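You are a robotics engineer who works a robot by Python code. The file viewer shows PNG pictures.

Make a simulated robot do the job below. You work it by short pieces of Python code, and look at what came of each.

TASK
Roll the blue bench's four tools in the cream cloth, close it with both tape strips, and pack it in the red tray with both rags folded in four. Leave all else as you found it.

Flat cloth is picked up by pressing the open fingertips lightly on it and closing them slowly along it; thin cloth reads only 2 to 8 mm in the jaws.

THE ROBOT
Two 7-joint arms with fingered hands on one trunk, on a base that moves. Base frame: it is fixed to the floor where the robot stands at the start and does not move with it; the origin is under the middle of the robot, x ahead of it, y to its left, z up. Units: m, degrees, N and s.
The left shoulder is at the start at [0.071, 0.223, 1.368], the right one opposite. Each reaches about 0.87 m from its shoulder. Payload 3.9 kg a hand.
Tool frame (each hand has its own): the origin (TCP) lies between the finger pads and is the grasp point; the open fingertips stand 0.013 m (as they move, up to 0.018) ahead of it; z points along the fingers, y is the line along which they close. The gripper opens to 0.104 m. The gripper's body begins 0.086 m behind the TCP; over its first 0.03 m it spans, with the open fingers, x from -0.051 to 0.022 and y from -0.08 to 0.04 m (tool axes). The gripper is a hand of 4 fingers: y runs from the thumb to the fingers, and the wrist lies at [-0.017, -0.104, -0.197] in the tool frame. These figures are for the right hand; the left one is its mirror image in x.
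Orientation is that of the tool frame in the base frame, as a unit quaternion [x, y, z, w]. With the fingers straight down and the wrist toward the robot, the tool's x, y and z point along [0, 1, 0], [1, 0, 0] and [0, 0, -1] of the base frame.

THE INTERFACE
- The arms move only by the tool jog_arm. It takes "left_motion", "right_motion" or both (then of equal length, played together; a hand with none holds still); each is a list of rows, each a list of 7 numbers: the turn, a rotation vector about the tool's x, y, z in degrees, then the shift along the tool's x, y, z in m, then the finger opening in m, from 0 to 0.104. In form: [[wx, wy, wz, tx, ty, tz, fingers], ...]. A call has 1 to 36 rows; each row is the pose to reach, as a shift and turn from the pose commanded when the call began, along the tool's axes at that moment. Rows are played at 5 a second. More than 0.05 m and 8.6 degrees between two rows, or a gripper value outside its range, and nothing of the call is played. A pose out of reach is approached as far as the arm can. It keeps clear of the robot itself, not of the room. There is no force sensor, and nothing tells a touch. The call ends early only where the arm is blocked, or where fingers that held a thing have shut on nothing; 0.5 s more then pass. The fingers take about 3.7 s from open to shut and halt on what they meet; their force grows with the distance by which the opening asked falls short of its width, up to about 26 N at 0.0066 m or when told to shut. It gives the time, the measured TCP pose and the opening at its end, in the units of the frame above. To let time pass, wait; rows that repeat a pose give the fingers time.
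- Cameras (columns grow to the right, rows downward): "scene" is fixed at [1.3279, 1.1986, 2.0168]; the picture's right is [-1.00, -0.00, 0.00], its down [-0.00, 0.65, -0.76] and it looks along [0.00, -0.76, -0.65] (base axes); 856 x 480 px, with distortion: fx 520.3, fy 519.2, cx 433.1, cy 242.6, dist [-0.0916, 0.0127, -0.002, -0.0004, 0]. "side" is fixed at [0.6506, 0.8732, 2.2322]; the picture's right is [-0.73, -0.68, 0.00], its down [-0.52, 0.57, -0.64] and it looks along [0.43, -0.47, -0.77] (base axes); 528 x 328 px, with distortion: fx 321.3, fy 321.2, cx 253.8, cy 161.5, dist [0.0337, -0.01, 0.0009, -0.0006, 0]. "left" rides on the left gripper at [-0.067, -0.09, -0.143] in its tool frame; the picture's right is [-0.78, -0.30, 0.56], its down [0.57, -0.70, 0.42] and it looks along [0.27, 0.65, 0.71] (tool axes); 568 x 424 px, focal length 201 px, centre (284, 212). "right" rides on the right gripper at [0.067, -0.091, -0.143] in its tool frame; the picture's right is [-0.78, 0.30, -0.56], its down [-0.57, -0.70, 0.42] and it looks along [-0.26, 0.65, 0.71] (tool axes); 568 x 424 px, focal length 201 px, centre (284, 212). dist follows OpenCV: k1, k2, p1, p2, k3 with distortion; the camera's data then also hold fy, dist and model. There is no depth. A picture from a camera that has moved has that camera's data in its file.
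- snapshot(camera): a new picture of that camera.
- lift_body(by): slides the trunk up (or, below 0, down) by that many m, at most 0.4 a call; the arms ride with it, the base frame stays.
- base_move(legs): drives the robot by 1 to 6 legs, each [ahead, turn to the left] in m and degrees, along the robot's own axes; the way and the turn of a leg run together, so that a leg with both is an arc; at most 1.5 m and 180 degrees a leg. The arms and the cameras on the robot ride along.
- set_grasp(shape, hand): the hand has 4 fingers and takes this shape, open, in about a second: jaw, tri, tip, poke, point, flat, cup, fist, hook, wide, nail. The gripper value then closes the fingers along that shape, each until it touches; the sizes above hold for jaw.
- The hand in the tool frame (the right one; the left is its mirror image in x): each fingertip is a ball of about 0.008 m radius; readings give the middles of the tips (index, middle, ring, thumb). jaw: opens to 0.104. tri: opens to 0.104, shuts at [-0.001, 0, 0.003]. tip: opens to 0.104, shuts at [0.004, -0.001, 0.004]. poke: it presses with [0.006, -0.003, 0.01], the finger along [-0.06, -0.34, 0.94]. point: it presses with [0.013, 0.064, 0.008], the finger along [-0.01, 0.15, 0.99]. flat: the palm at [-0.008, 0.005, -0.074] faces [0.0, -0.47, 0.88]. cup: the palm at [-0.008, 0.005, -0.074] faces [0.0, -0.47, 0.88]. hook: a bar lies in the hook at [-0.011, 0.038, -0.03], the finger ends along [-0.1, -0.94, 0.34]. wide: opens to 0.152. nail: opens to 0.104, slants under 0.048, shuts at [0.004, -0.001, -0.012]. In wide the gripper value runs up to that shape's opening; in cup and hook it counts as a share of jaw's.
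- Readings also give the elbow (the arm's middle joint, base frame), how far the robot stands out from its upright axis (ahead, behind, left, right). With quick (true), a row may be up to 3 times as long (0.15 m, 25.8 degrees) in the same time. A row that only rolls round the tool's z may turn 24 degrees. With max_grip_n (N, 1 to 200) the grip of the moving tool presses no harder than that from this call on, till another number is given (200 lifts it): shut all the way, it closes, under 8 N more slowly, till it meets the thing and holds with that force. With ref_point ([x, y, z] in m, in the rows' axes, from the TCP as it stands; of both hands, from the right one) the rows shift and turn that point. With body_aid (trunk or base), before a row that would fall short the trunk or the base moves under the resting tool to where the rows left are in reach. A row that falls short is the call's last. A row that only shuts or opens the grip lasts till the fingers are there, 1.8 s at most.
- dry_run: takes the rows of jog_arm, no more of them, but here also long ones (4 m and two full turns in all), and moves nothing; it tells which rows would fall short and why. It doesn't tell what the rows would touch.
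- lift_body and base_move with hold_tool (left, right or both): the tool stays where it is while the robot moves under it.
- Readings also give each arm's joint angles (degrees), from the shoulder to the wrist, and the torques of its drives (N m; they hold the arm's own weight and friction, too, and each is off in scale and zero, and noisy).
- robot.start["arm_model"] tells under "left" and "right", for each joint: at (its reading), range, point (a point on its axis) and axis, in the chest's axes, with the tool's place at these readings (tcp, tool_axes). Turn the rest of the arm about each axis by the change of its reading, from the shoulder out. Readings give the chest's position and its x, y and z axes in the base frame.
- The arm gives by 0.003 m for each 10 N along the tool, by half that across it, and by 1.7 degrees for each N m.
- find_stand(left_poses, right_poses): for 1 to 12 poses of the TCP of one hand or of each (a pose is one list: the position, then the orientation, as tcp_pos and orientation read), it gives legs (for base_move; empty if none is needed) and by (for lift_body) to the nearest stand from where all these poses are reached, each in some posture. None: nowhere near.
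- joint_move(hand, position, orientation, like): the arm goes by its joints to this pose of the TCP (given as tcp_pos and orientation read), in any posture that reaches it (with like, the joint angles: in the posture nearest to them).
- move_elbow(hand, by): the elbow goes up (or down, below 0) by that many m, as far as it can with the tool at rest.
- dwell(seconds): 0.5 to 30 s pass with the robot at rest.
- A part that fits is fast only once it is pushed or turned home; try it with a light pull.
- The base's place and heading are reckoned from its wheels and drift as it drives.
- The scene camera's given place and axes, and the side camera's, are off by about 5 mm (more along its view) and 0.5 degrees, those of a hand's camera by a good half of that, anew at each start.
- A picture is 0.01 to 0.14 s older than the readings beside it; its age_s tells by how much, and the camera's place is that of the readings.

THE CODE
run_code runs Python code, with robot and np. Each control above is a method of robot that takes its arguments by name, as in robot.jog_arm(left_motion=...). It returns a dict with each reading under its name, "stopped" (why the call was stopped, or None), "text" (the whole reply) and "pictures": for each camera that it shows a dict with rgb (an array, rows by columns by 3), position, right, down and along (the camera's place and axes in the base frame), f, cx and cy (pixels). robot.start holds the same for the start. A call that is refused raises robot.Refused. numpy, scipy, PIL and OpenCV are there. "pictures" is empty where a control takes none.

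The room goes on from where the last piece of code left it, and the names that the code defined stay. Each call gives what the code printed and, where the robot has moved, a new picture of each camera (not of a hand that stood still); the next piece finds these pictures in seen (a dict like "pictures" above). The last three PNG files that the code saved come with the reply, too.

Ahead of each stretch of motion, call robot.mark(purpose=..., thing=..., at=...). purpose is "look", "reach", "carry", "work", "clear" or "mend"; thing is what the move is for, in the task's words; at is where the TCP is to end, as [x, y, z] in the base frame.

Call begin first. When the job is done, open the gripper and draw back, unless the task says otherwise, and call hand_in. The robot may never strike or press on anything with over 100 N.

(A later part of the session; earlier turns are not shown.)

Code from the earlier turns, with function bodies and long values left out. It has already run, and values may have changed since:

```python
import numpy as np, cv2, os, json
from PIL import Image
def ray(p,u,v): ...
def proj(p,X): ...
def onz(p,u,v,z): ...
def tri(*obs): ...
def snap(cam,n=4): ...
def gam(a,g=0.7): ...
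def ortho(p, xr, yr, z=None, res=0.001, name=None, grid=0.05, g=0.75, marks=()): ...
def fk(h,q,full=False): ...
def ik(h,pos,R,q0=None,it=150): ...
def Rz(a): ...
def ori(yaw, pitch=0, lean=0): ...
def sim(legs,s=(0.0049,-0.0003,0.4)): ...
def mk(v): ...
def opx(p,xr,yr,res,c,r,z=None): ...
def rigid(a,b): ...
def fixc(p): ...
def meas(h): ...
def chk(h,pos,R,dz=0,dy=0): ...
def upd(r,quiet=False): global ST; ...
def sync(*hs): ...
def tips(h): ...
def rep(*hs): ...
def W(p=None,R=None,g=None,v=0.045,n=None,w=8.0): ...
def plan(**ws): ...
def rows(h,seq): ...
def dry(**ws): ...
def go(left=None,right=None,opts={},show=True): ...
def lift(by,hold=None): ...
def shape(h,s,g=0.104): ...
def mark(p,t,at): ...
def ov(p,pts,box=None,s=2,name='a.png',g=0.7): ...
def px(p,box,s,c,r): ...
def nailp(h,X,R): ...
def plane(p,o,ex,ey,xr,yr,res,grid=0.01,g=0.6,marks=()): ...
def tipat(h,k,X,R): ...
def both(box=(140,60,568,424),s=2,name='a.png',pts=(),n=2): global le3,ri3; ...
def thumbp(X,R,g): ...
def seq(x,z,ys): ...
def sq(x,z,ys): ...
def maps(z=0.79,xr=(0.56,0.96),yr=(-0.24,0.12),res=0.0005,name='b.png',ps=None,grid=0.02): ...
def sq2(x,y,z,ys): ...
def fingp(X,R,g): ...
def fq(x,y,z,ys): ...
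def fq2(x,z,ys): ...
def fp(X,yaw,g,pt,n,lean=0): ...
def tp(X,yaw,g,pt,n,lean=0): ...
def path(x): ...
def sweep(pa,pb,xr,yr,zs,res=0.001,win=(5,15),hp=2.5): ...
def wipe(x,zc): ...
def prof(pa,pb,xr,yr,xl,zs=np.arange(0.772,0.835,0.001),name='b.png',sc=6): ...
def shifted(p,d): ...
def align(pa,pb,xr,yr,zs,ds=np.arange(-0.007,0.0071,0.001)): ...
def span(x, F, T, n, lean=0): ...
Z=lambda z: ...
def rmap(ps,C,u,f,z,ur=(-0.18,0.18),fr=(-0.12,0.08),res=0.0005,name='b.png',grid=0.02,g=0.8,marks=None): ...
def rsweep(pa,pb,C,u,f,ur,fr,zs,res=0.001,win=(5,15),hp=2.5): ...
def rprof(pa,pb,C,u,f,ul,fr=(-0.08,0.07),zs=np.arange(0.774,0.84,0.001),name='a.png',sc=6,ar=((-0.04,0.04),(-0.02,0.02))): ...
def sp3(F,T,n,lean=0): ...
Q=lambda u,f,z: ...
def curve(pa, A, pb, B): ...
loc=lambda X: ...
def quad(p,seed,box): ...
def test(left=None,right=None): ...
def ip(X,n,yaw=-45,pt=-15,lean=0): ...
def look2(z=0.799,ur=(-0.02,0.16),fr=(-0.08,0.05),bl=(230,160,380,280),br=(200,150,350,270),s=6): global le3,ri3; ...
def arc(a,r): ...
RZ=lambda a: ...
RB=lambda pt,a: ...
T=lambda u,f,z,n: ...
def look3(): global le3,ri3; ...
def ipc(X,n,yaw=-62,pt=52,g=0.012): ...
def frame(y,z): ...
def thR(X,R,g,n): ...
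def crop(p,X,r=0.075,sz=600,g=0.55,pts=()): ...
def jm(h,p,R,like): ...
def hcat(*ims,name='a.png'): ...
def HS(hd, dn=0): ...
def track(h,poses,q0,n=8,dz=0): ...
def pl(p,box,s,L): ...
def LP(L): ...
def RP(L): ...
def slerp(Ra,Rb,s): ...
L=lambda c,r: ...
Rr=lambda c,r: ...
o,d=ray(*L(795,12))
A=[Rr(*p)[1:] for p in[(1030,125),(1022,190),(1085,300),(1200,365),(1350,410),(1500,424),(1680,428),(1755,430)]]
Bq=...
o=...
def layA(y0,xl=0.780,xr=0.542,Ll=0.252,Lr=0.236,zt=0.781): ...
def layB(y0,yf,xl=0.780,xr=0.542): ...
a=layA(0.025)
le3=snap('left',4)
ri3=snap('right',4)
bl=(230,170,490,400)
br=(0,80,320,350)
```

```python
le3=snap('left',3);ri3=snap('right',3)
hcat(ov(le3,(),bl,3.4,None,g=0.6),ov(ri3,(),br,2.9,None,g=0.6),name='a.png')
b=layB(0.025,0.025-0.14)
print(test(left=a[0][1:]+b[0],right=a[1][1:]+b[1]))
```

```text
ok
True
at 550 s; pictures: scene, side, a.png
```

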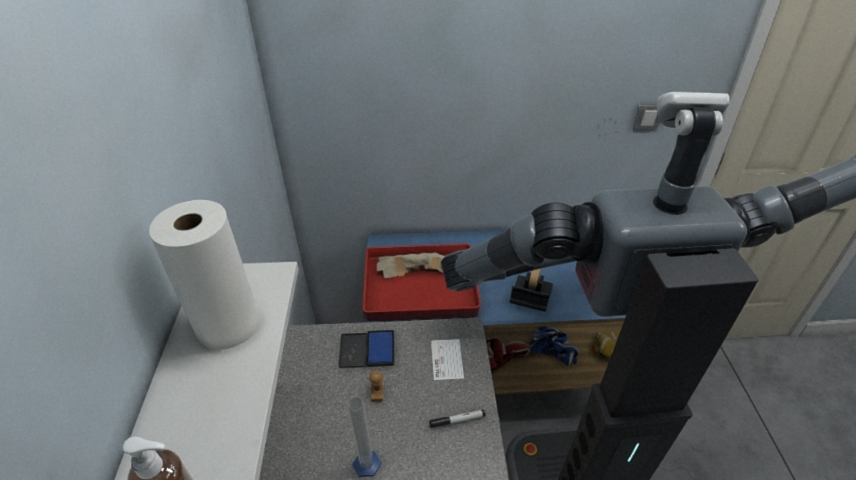

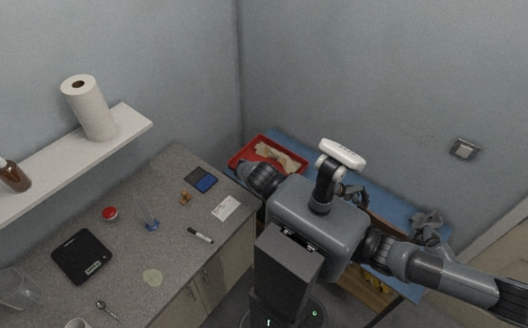

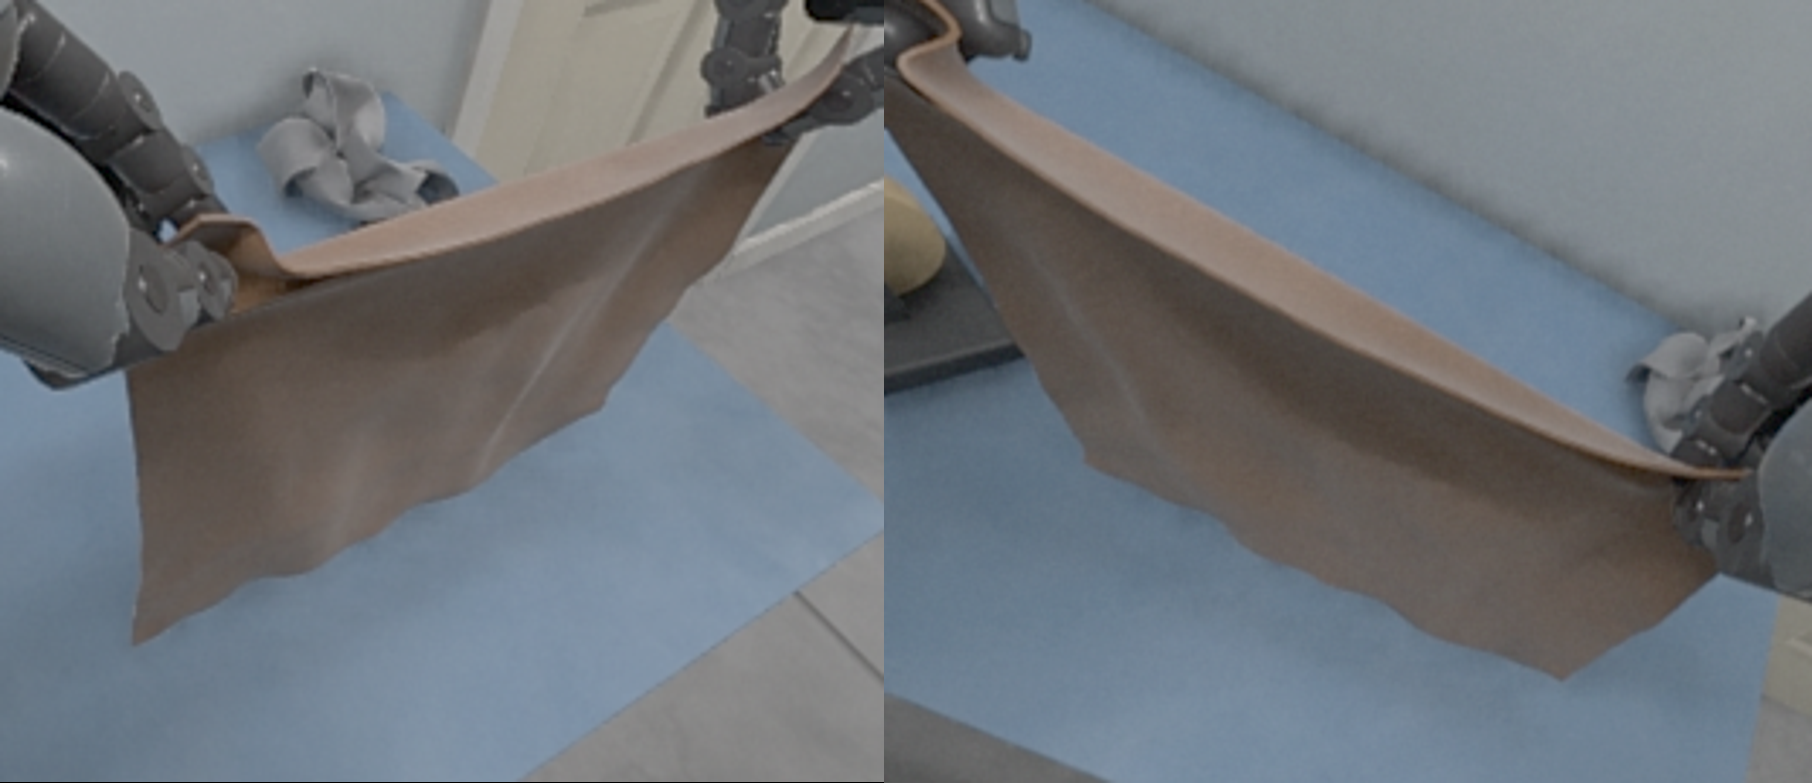

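```python
L=lambda c,r:px(le3,bl,3.4,c,r);Rr=lambda c,r:px(ri3,br,2.9,c-884,r)
print('c1',tri(L(133,645),Rr(1086,461)));print('c3',tri(L(604,405),Rr(1564,681)))
```

```text
c1 (array([0.8135, 0.0275, 0.8056]), [0.0004, 0.0004])
c3 (array([0.5359, 0.0284, 0.8292]), [0.002, 0.002])
at 550 s; pictures: none, as the robot has not moved
```

```python
def layA(y0,xl=0.780,xr=0.542,Ll=0.240,Lr=0.208,zt=0.781):
    wl=[];wr=[]
    for s,h,pit,n in[(0.008,0.006,3,3),(0.028,-0.012,0,2),(0.055,-0.038,-3,3),(0.095,-0.080,-3,4),(0.135,-0.122,3,4)]:
        wl.append(W([xl,y0-s,zt+Ll+h],ori(-100,pit+5,-36),None,n=n));wr.append(W([xr,y0-s,zt+Lr+h],ori(-88,pit,12),None,n=n))
    return wl,wr
a=layA(0.025)
if test(left=a[0],right=a[1]):
    mark('work','brown rag',a[1][-1]['p'])
    r=go(left=a[0],right=a[1])
    both((0,0,568,424),1.45,'a.png',n=3)
    maps(0.782,(0.46,0.88),(-0.2,0.1),0.0005,'b.png')
```

```text
ok
left joints allow a turn about the tool's z of: [120.0, -150.0]|right joints allow a turn about the tool's z of: [150.0, -360.0]
left p [ 0.7775 -0.11    0.8991] err mm [-2.5  0.   0.1] deg [-0.2  0.  -0.3] gap 0.0014 
   q [27.6, 29.6, -66.8, 90.3, -0.2, -26.5, 92.0] tq [10.45, 0.69, 7.24, 5.19, -1.03, 0.25, -0.05] elb [1.1751, 0.2219, 1.1081] 
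   tips [[0.7675, -0.1196, 0.9016], [0.7845, -0.1174, 0.8914], [0.8402, -0.1066, 0.9322], [0.7766, -0.1058, 0.8995]]
right p [ 0.5416 -0.1107  0.8678] err mm [-0.4 -0.7  0.8] deg [-0.2 -0.1  0. ] gap 0.0018 
   q [19.2, 75.1, -65.8, 99.2, 3.1, -17.1, 94.4] tq [9.14, 11.55, 7.23, 0.26, -0.54, -0.46, -0.07] elb [0.351, 0.258, 1.2481] 
   tips [[0.5503, -0.1194, 0.8672], [0.531, -0.1173, 0.8636], [0.498, -0.1046, 0.9239], [0.5415, -0.1089, 0.866]]
chest [0.8335, 0.428, 1.3339] t 553.3
at 553 s; pictures: scene, right, left, side, a.png, b.png
```

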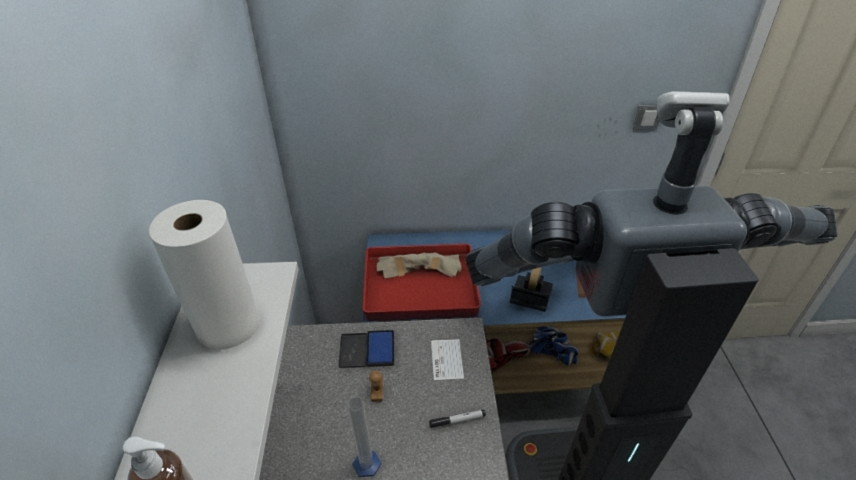

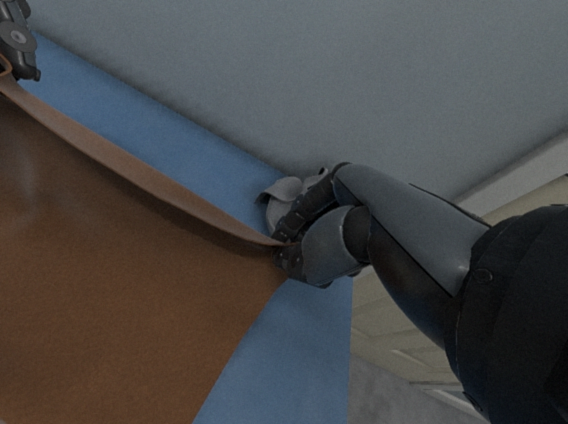

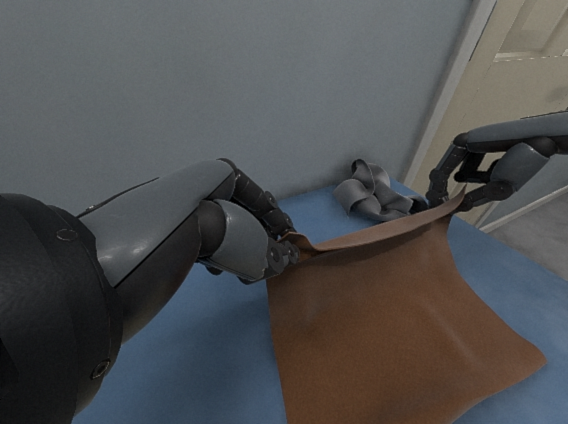

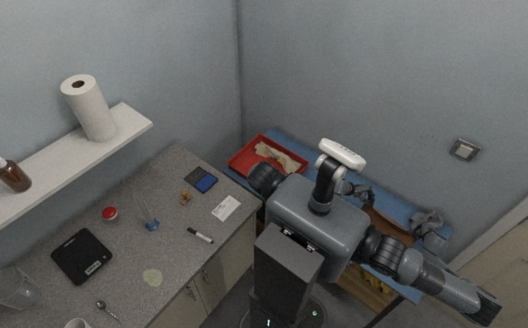

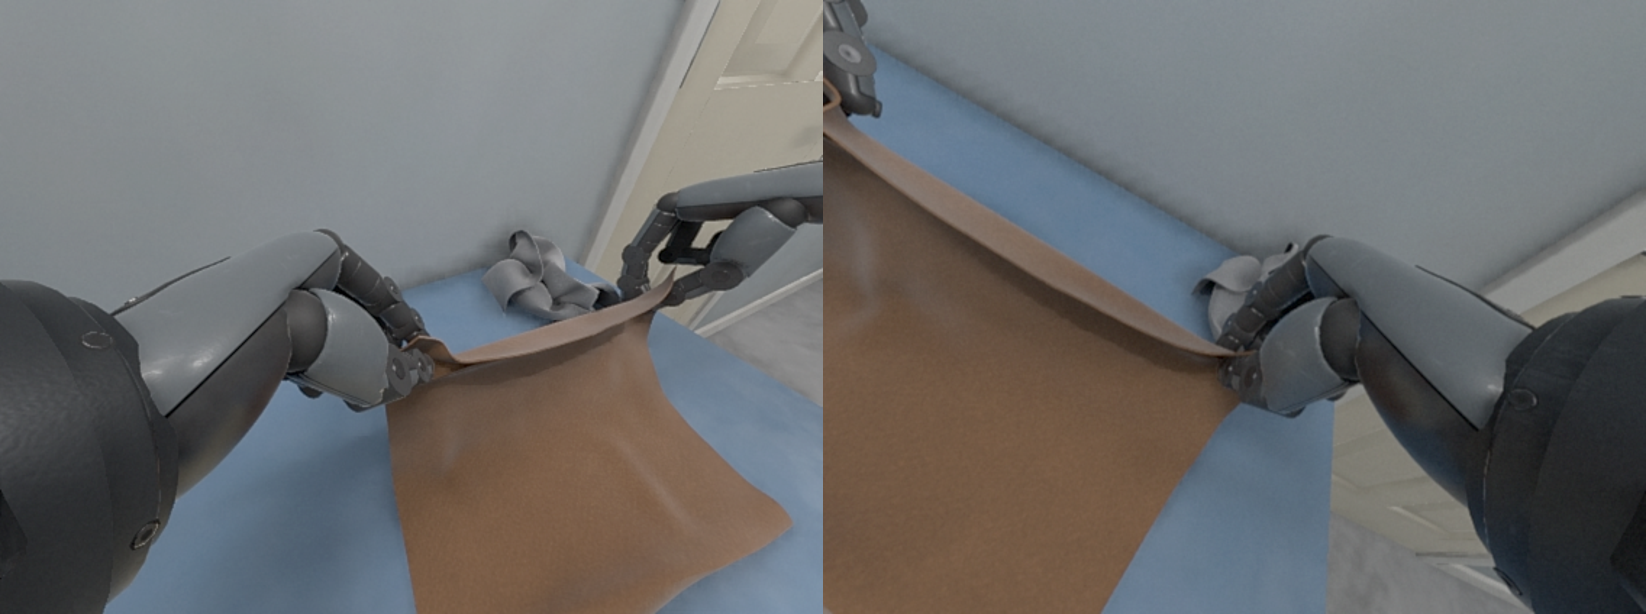

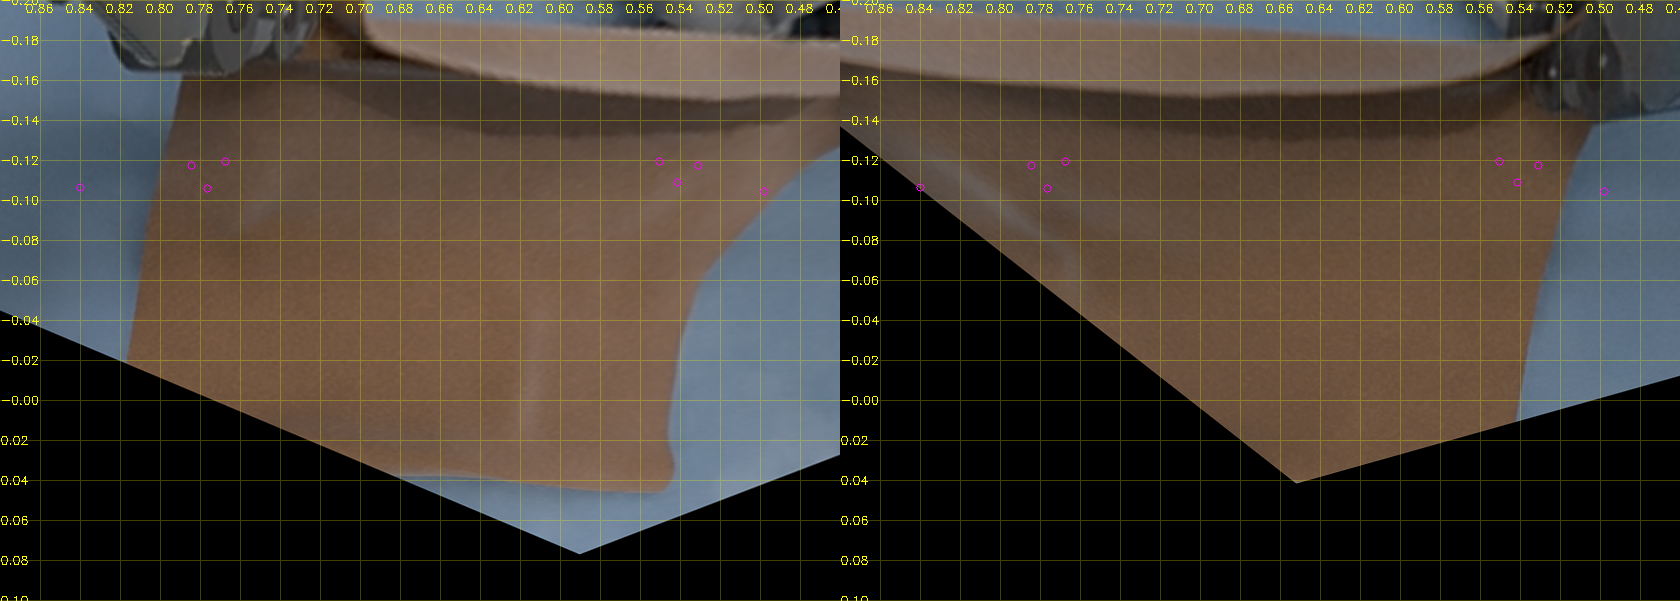

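```python
wl=[];wr=[]
for t,zl,zr,n in[(0.3,0.885,0.865,4),(0.62,0.860,0.848,4),(0.88,0.835,0.828,3),(1,0.822,0.818,2)]:
    wl.append(W([0.780+0.017*t,-0.11+(0.008+0.11)*t,zl],ori(-100-15*t,8+20*t,-36+8*t),None,n=n));wr.append(W([0.542+0.016*t,-0.11+(0.016+0.11)*t,zr],ori(-88-2*t,3+22*t,12-5*t),None,n=n))
if test(left=wl,right=wr):
    mark('work','brown rag',wr[-1]['p'])
    r=go(left=wl,right=wr)
    both((0,0,568,424),1.45,'a.png',n=3)
    maps(0.782,(0.46,0.88),(-0.2,0.1),0.0005,'b.png')
```

```text
ok
left joints allow a turn about the tool's z of: [320.0, -40.0]|right joints allow a turn about the tool's z of: [60.0, -270.0]
left p [0.7937 0.0074 0.8213] err mm [-3.3 -0.6 -0.7] deg [-0.3  0.  -0.2] gap 0.0011 
   q [-15.2, 9.2, -39.6, 82.7, -50.3, 4.3, 77.1] tq [3.11, -1.73, 2.76, 7.38, -0.29, -0.14, -0.07] elb [1.0829, 0.4281, 1.0501] 
   tips [[0.7829, -0.0002, 0.8262], [0.8009, -0.0015, 0.8172], [0.8555, 0.0172, 0.8548], [0.7931, 0.0115, 0.8203]]
right p [0.5587 0.0162 0.8174] err mm [ 0.7  0.2 -0.6] deg [0.  0.  0.3] gap 0.0018 
   q [-35.9, 4.1, 3.3, 95.0, -81.0, 14.1, 90.7] tq [-0.51, 2.89, 4.14, 7.41, 0.33, -0.91, -0.11] elb [0.5962, 0.5003, 1.084] 
   tips [[0.5657, 0.0072, 0.8197], [0.5474, 0.0102, 0.8165], [0.5213, 0.0469, 0.8698], [0.5586, 0.0172, 0.815]]
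chest [0.8331, 0.4286, 1.3337] t 556.6
at 557 s; pictures: scene, right, left, side, a.png, b.png
```

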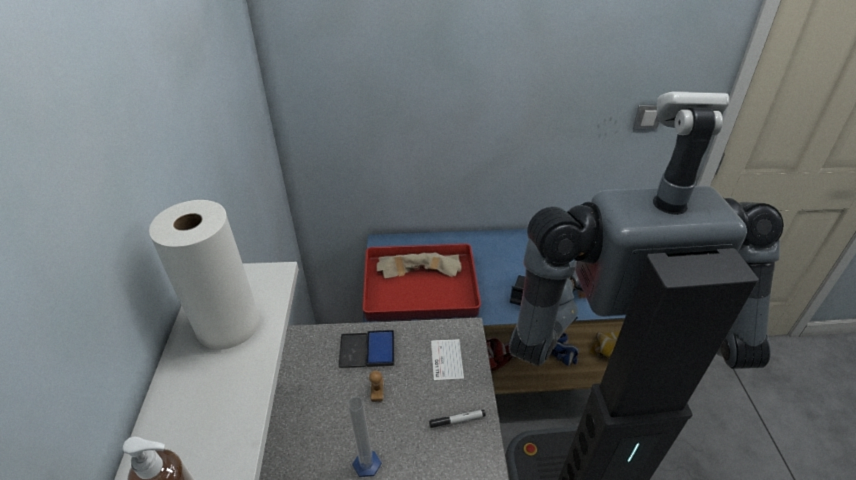

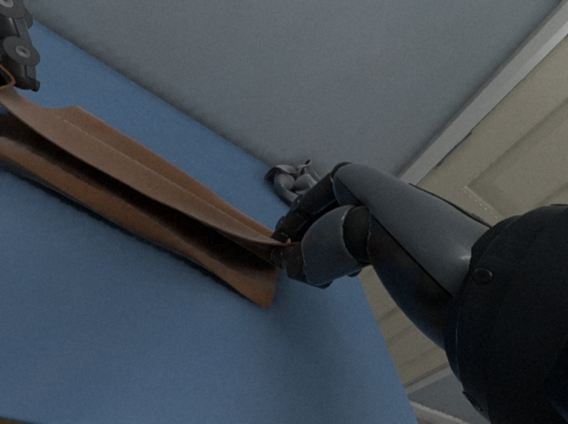

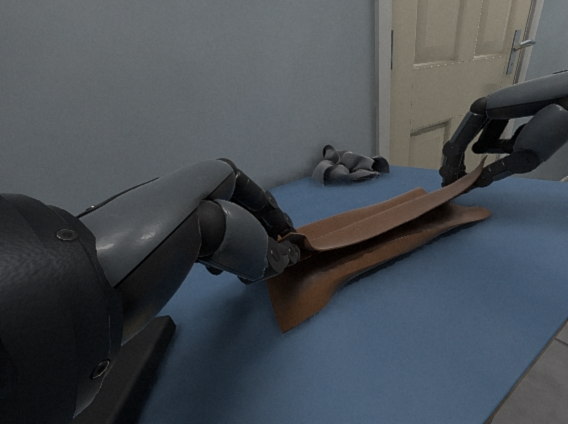

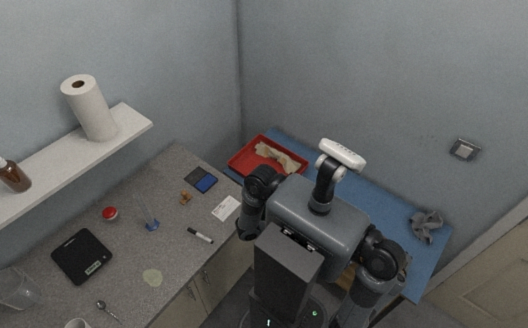

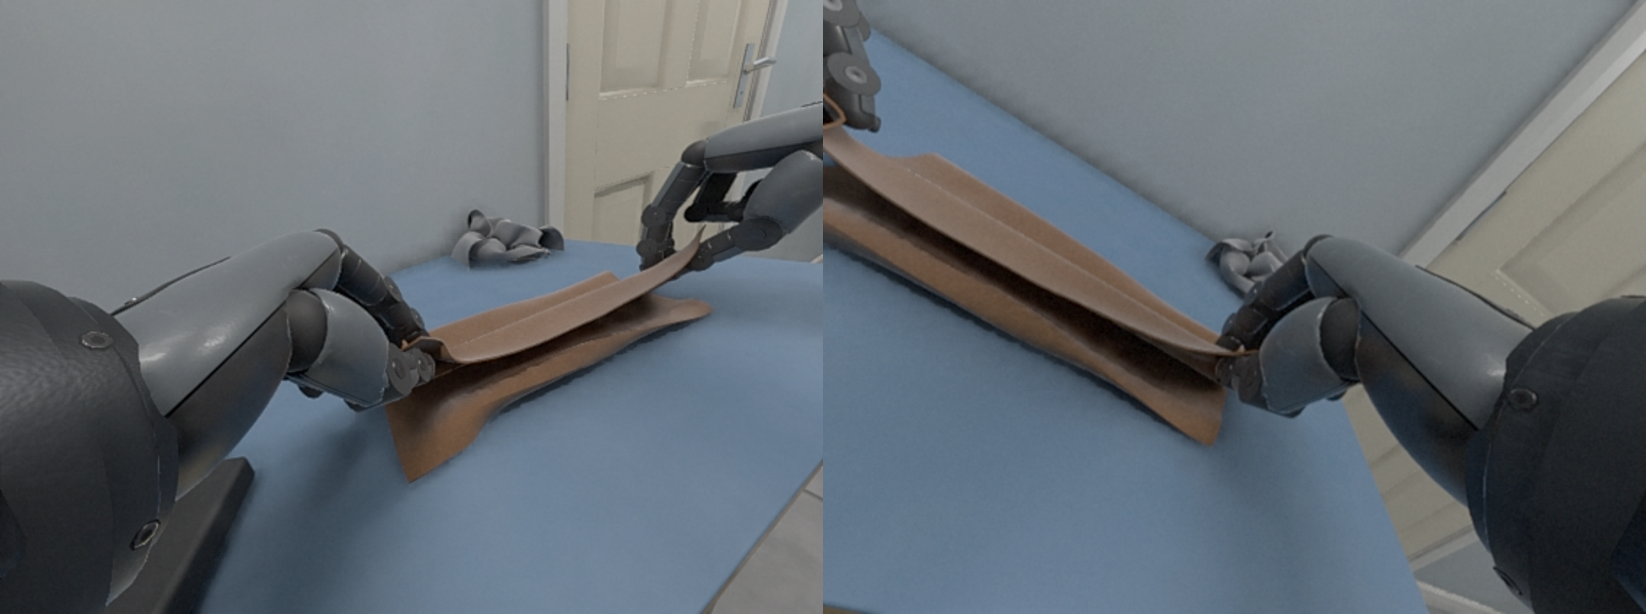

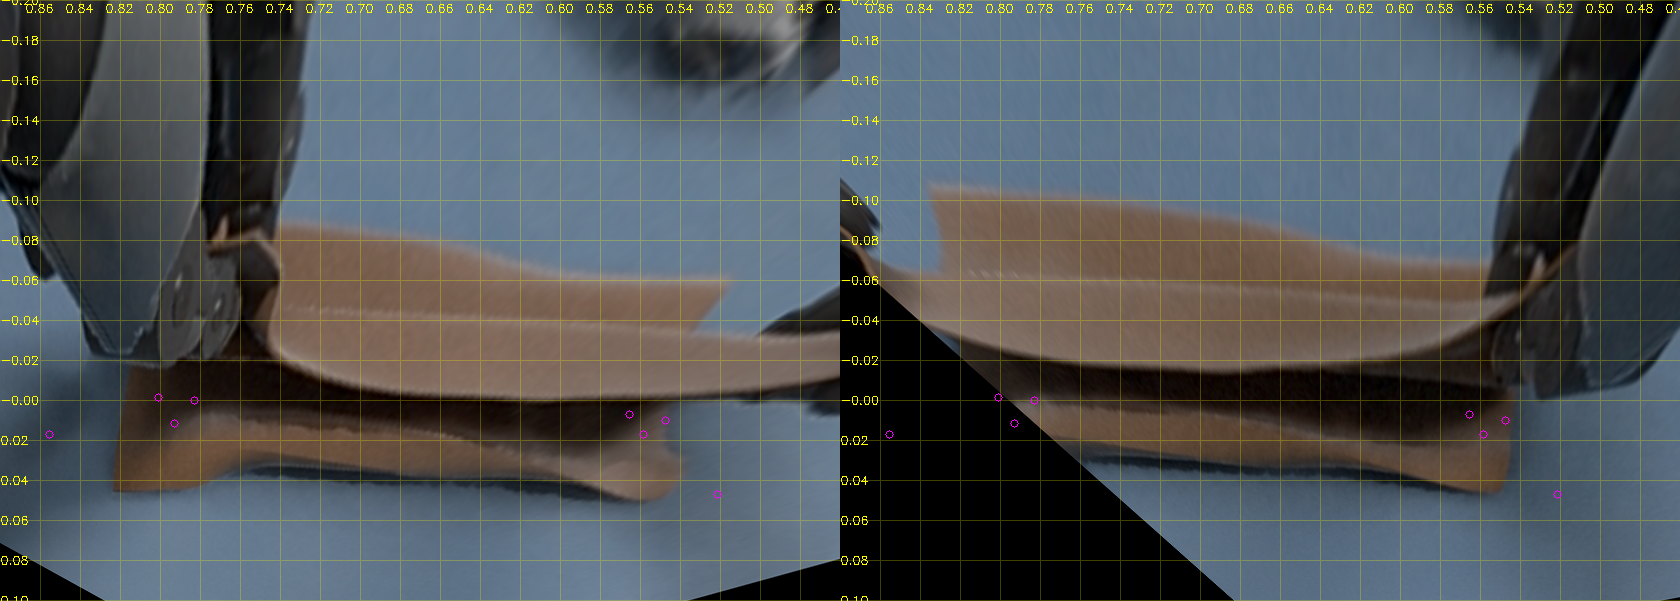

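```python
le3=snap('left',8);ri3=snap('right',8)
bl=(260,180,500,345);br=(0,100,300,320)
Image.fromarray(ov(le3,(),bl,6,None,g=0.5)).save('a.png');Image.fromarray(ov(ri3,(),br,4.6,None,g=0.5)).save('b.png')
print(le3['position'],ri3['position'])
```

```text
[0.8392 0.1493 0.9267] [0.6135 0.1581 0.9166]
at 557 s; pictures: a.png, b.png
```

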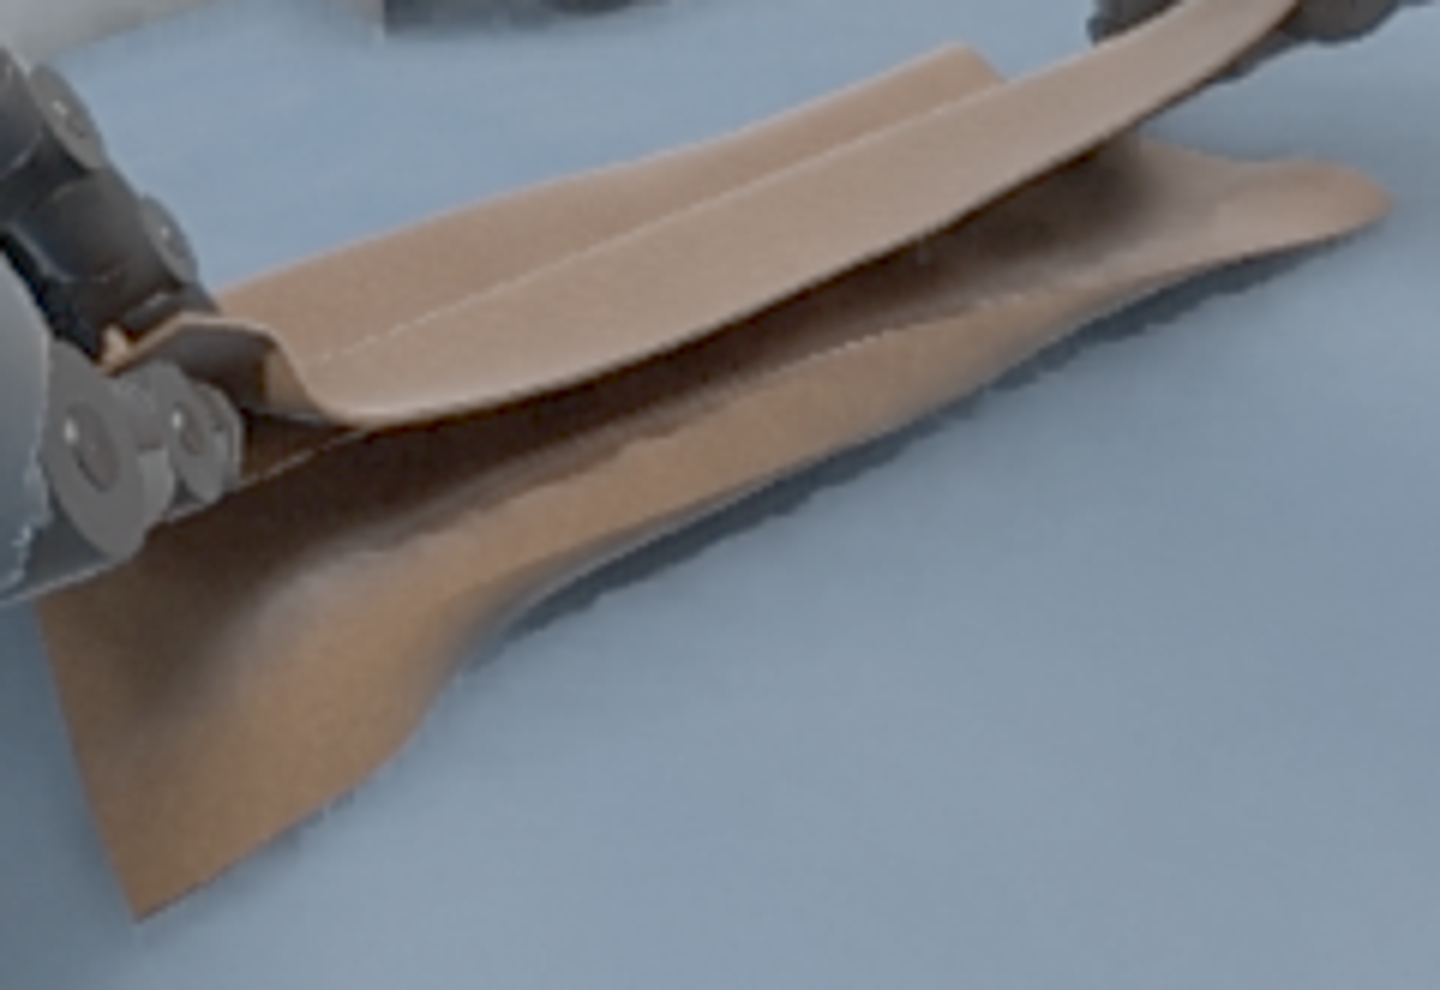

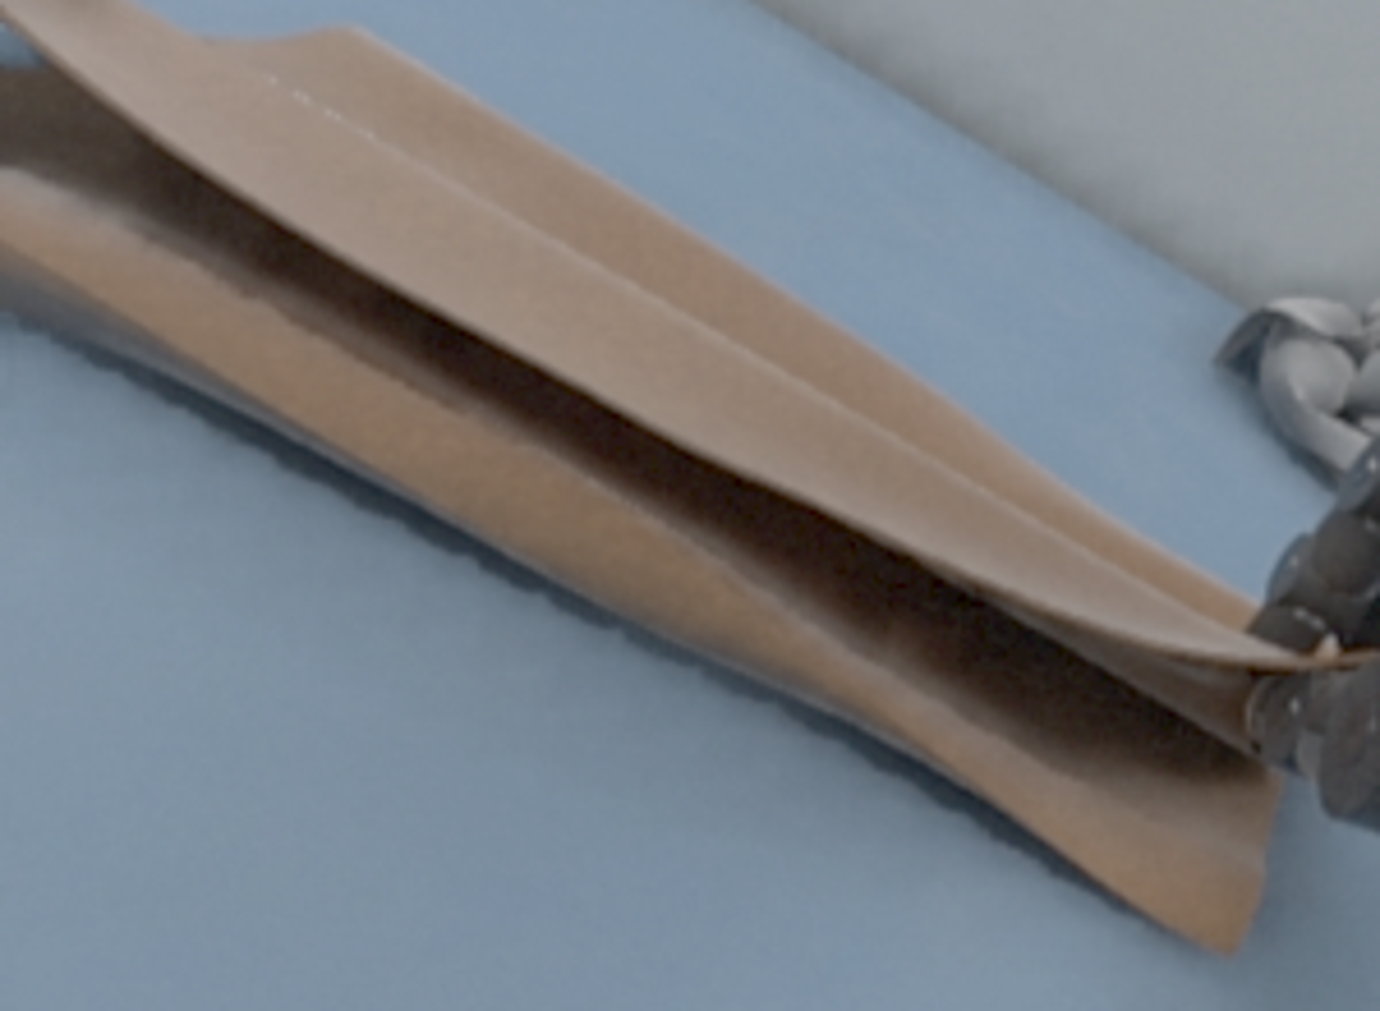

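```python
wl=[];wr=[]
for y,zl,zr,t,n in[(-0.03,0.868,0.86,0.7,4),(-0.085,0.905,0.897,0.3,4),(-0.132,0.917,0.908,0.0,5)]:
    wl.append(W([0.792,y,zl],ori(-100-15*t,8+20*t,-36+8*t),None,n=n));wr.append(W([0.556,y,zr],ori(-88-2*t,5+20*t,12-5*t),None,n=n))
if test(left=wl,right=wr):
    mark('mend','brown rag',wr[-1]['p'])
    r=go(left=wl,right=wr)
    both((0,0,568,424),1.45,'a.png',n=3)
    maps(0.782,(0.46,0.88),(-0.2,0.1),0.0005,'b.png')
```

```text
ok
left joints allow a turn about the tool's z of: [110.0, -160.0]|right joints allow a turn about the tool's z of: [140.0, -360.0]
left p [ 0.7904 -0.1332  0.9183] err mm [-1.6 -1.2  1.3] deg [-0.4  0.4  0.1] gap 0.0011 
   q [32.7, 32.8, -68.5, 90.6, 3.8, -25.8, 94.2] tq [11.36, 1.06, 7.49, 5.21, -0.99, 0.44, -0.04] elb [1.1861, 0.2011, 1.1269] 
   tips [[0.7805, -0.1428, 0.9209], [0.7979, -0.1398, 0.9113], [0.8533, -0.1292, 0.9509], [0.7894, -0.129, 0.9187]]
right p [ 0.5553 -0.1319  0.9094] err mm [-0.7  0.1  1.4] deg [-0.5 -0.1  0.1] gap 0.0018 
   q [20.3, 76.7, -61.8, 104.5, 9.8, -21.9, 88.6] tq [9.98, 10.24, 8.25, 1.73, -0.7, 0.04, 0.01] elb [0.3489, 0.2551, 1.2571] 
   tips [[0.5638, -0.141, 0.9083], [0.5451, -0.1386, 0.9055], [0.5117, -0.1233, 0.9652], [0.5552, -0.1302, 0.9075]]
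chest [0.8338, 0.4291, 1.3329] t 560.1
at 560 s; pictures: scene, right, left, side, a.png, b.png
```

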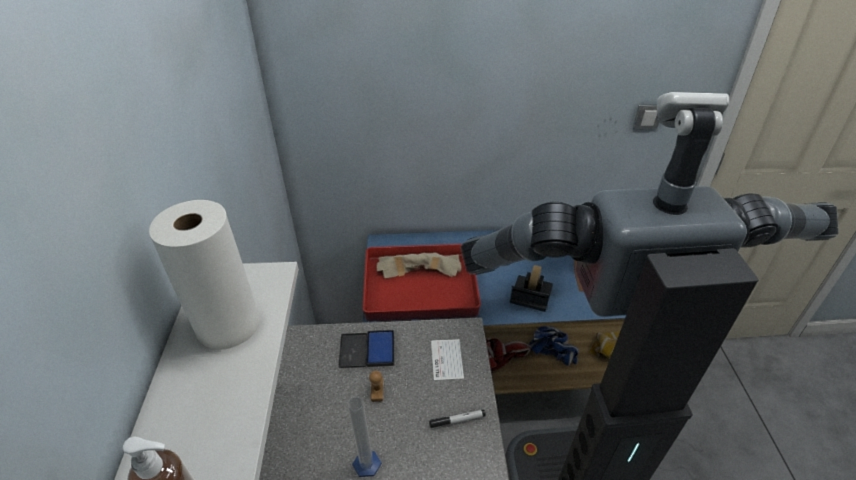

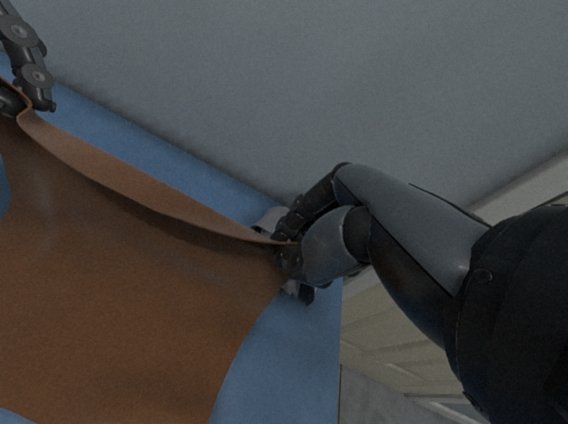

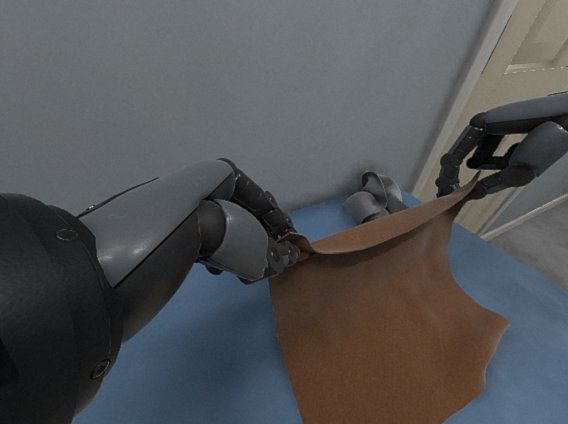

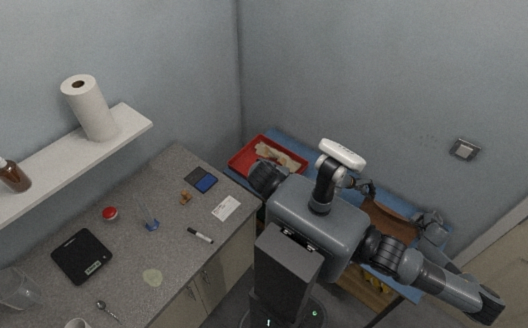

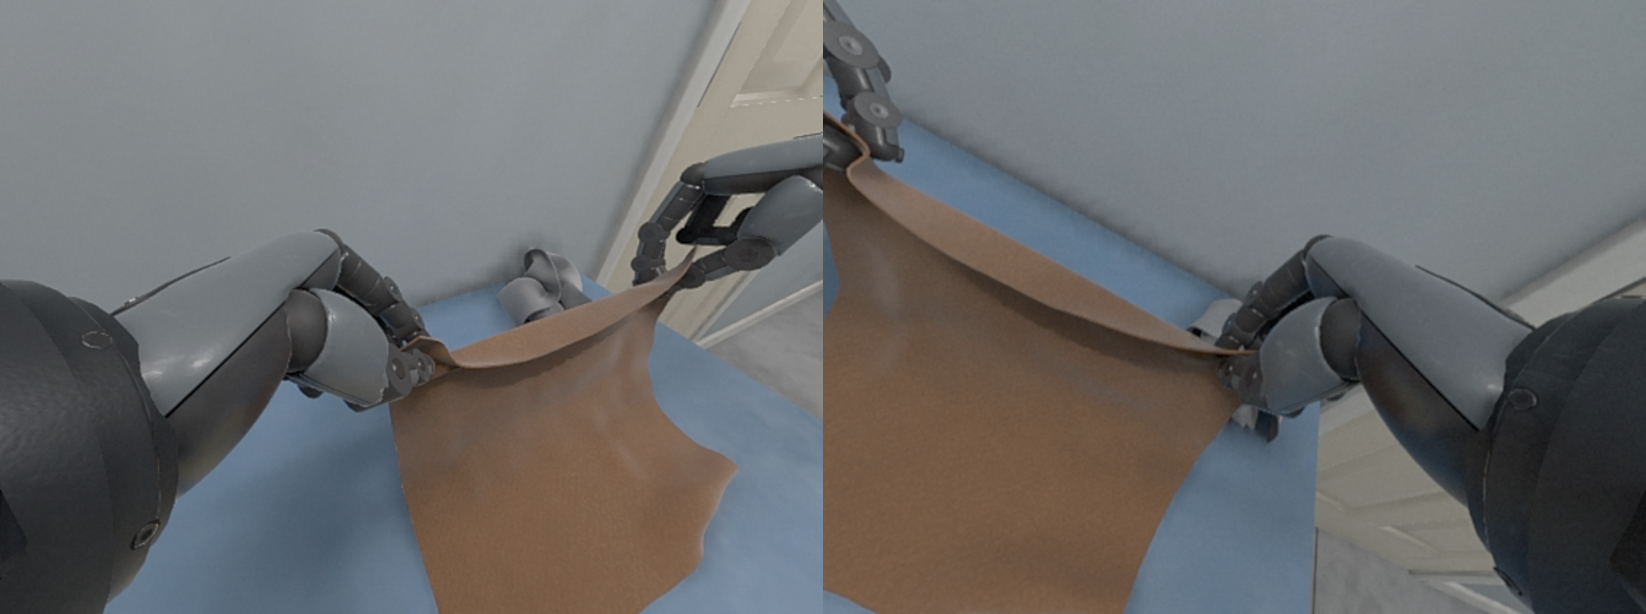

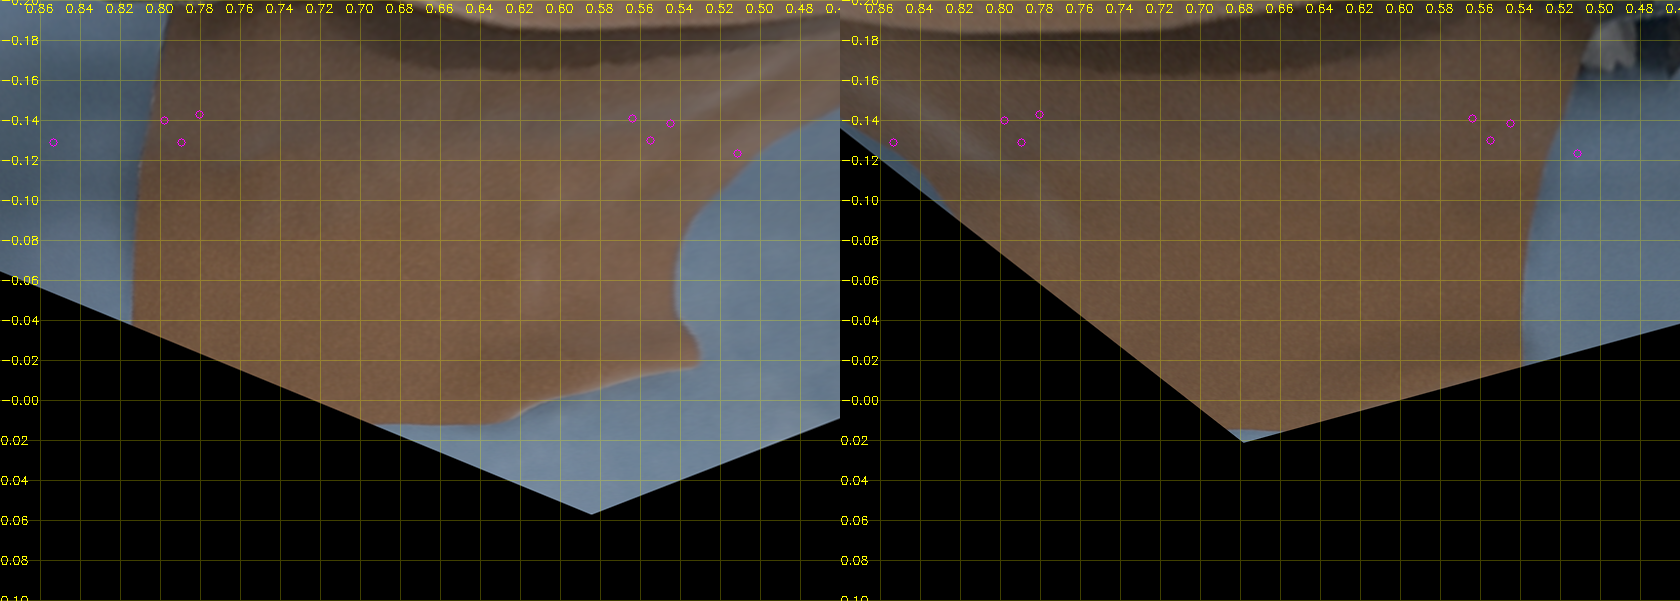

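```python
le3=snap('left',8);sd=snap('side',10)
hcat(ov(le3,(),(420,260,540,424),5.5,None,g=0.5),ov(sd,(),(350,190,430,260),11,None,g=0.6),name='a.png')
```

```text
at 560 s; pictures: a.png
```

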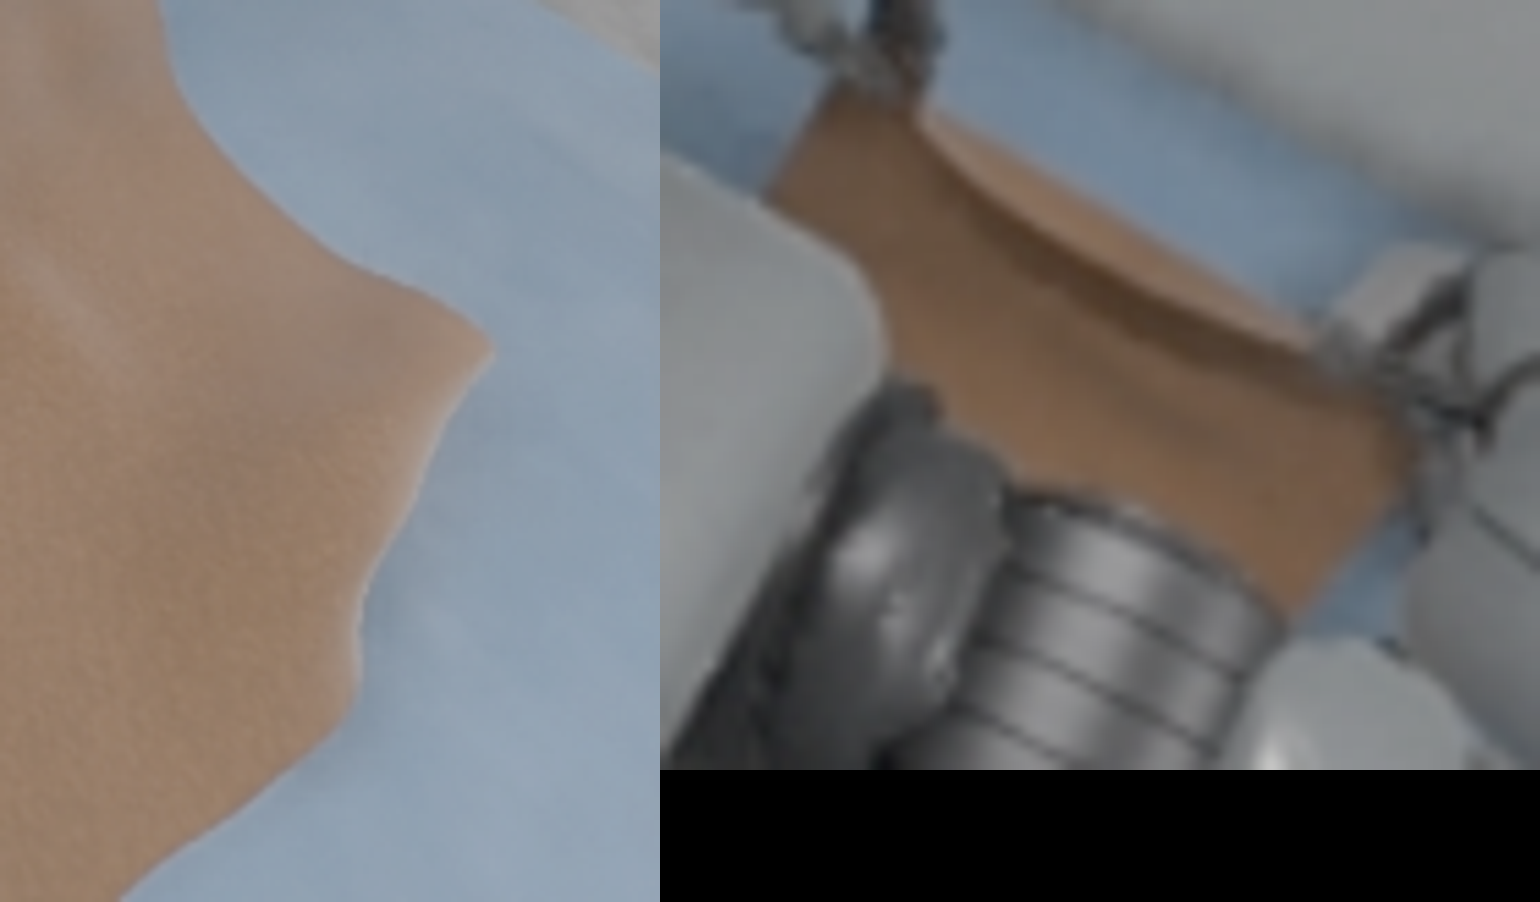

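```python
wl=[W([0.797,-0.136,0.925],None,None,n=4)];wr=[W([0.562,-0.142,0.934],None,None,n=4)]
mark('mend','brown rag',wr[-1]['p'])
r=go(left=wl,right=wr)
le3=snap('left',3);ri3=snap('right',3)
maps(0.782,(0.46,0.88),(-0.2,0.1),0.0005,'b.png')
```

```text
left joints allow a turn about the tool's z of: [110.0, -160.0]|right joints allow a turn about the tool's z of: [140.0, -360.0]
left p [ 0.796  -0.1374  0.9251] err mm [-1.  -1.4  0.1] deg [-0.4  0.4  0.1] gap 0.0011 
   q [33.6, 34.1, -68.5, 91.7, 5.3, -26.0, 93.9] tq [12.42, 1.45, 7.35, 5.13, -0.82, 0.43, -0.05] elb [1.1909, 0.1979, 1.133] 
   tips [[0.7861, -0.147, 0.9277], [0.8035, -0.144, 0.9181], [0.8589, -0.1334, 0.9577], [0.795, -0.1332, 0.9255]]
right p [ 0.5616 -0.1418  0.9351] err mm [-0.4  0.2  1.1] deg [-0.5 -0.1 -0. ] gap 0.0018 
   q [24.4, 79.2, -63.3, 107.7, 15.0, -24.0, 86.7] tq [10.41, 10.39, 8.22, 1.38, -0.76, 0.19, 0.0] elb [0.347, 0.2479, 1.2729] 
   tips [[0.5701, -0.1509, 0.934], [0.5514, -0.1485, 0.9312], [0.518, -0.1331, 0.9909], [0.5615, -0.1401, 0.9332]]
chest [0.834, 0.4281, 1.333] t 561.6
at 562 s; pictures: scene, right, left, side, b.png
```

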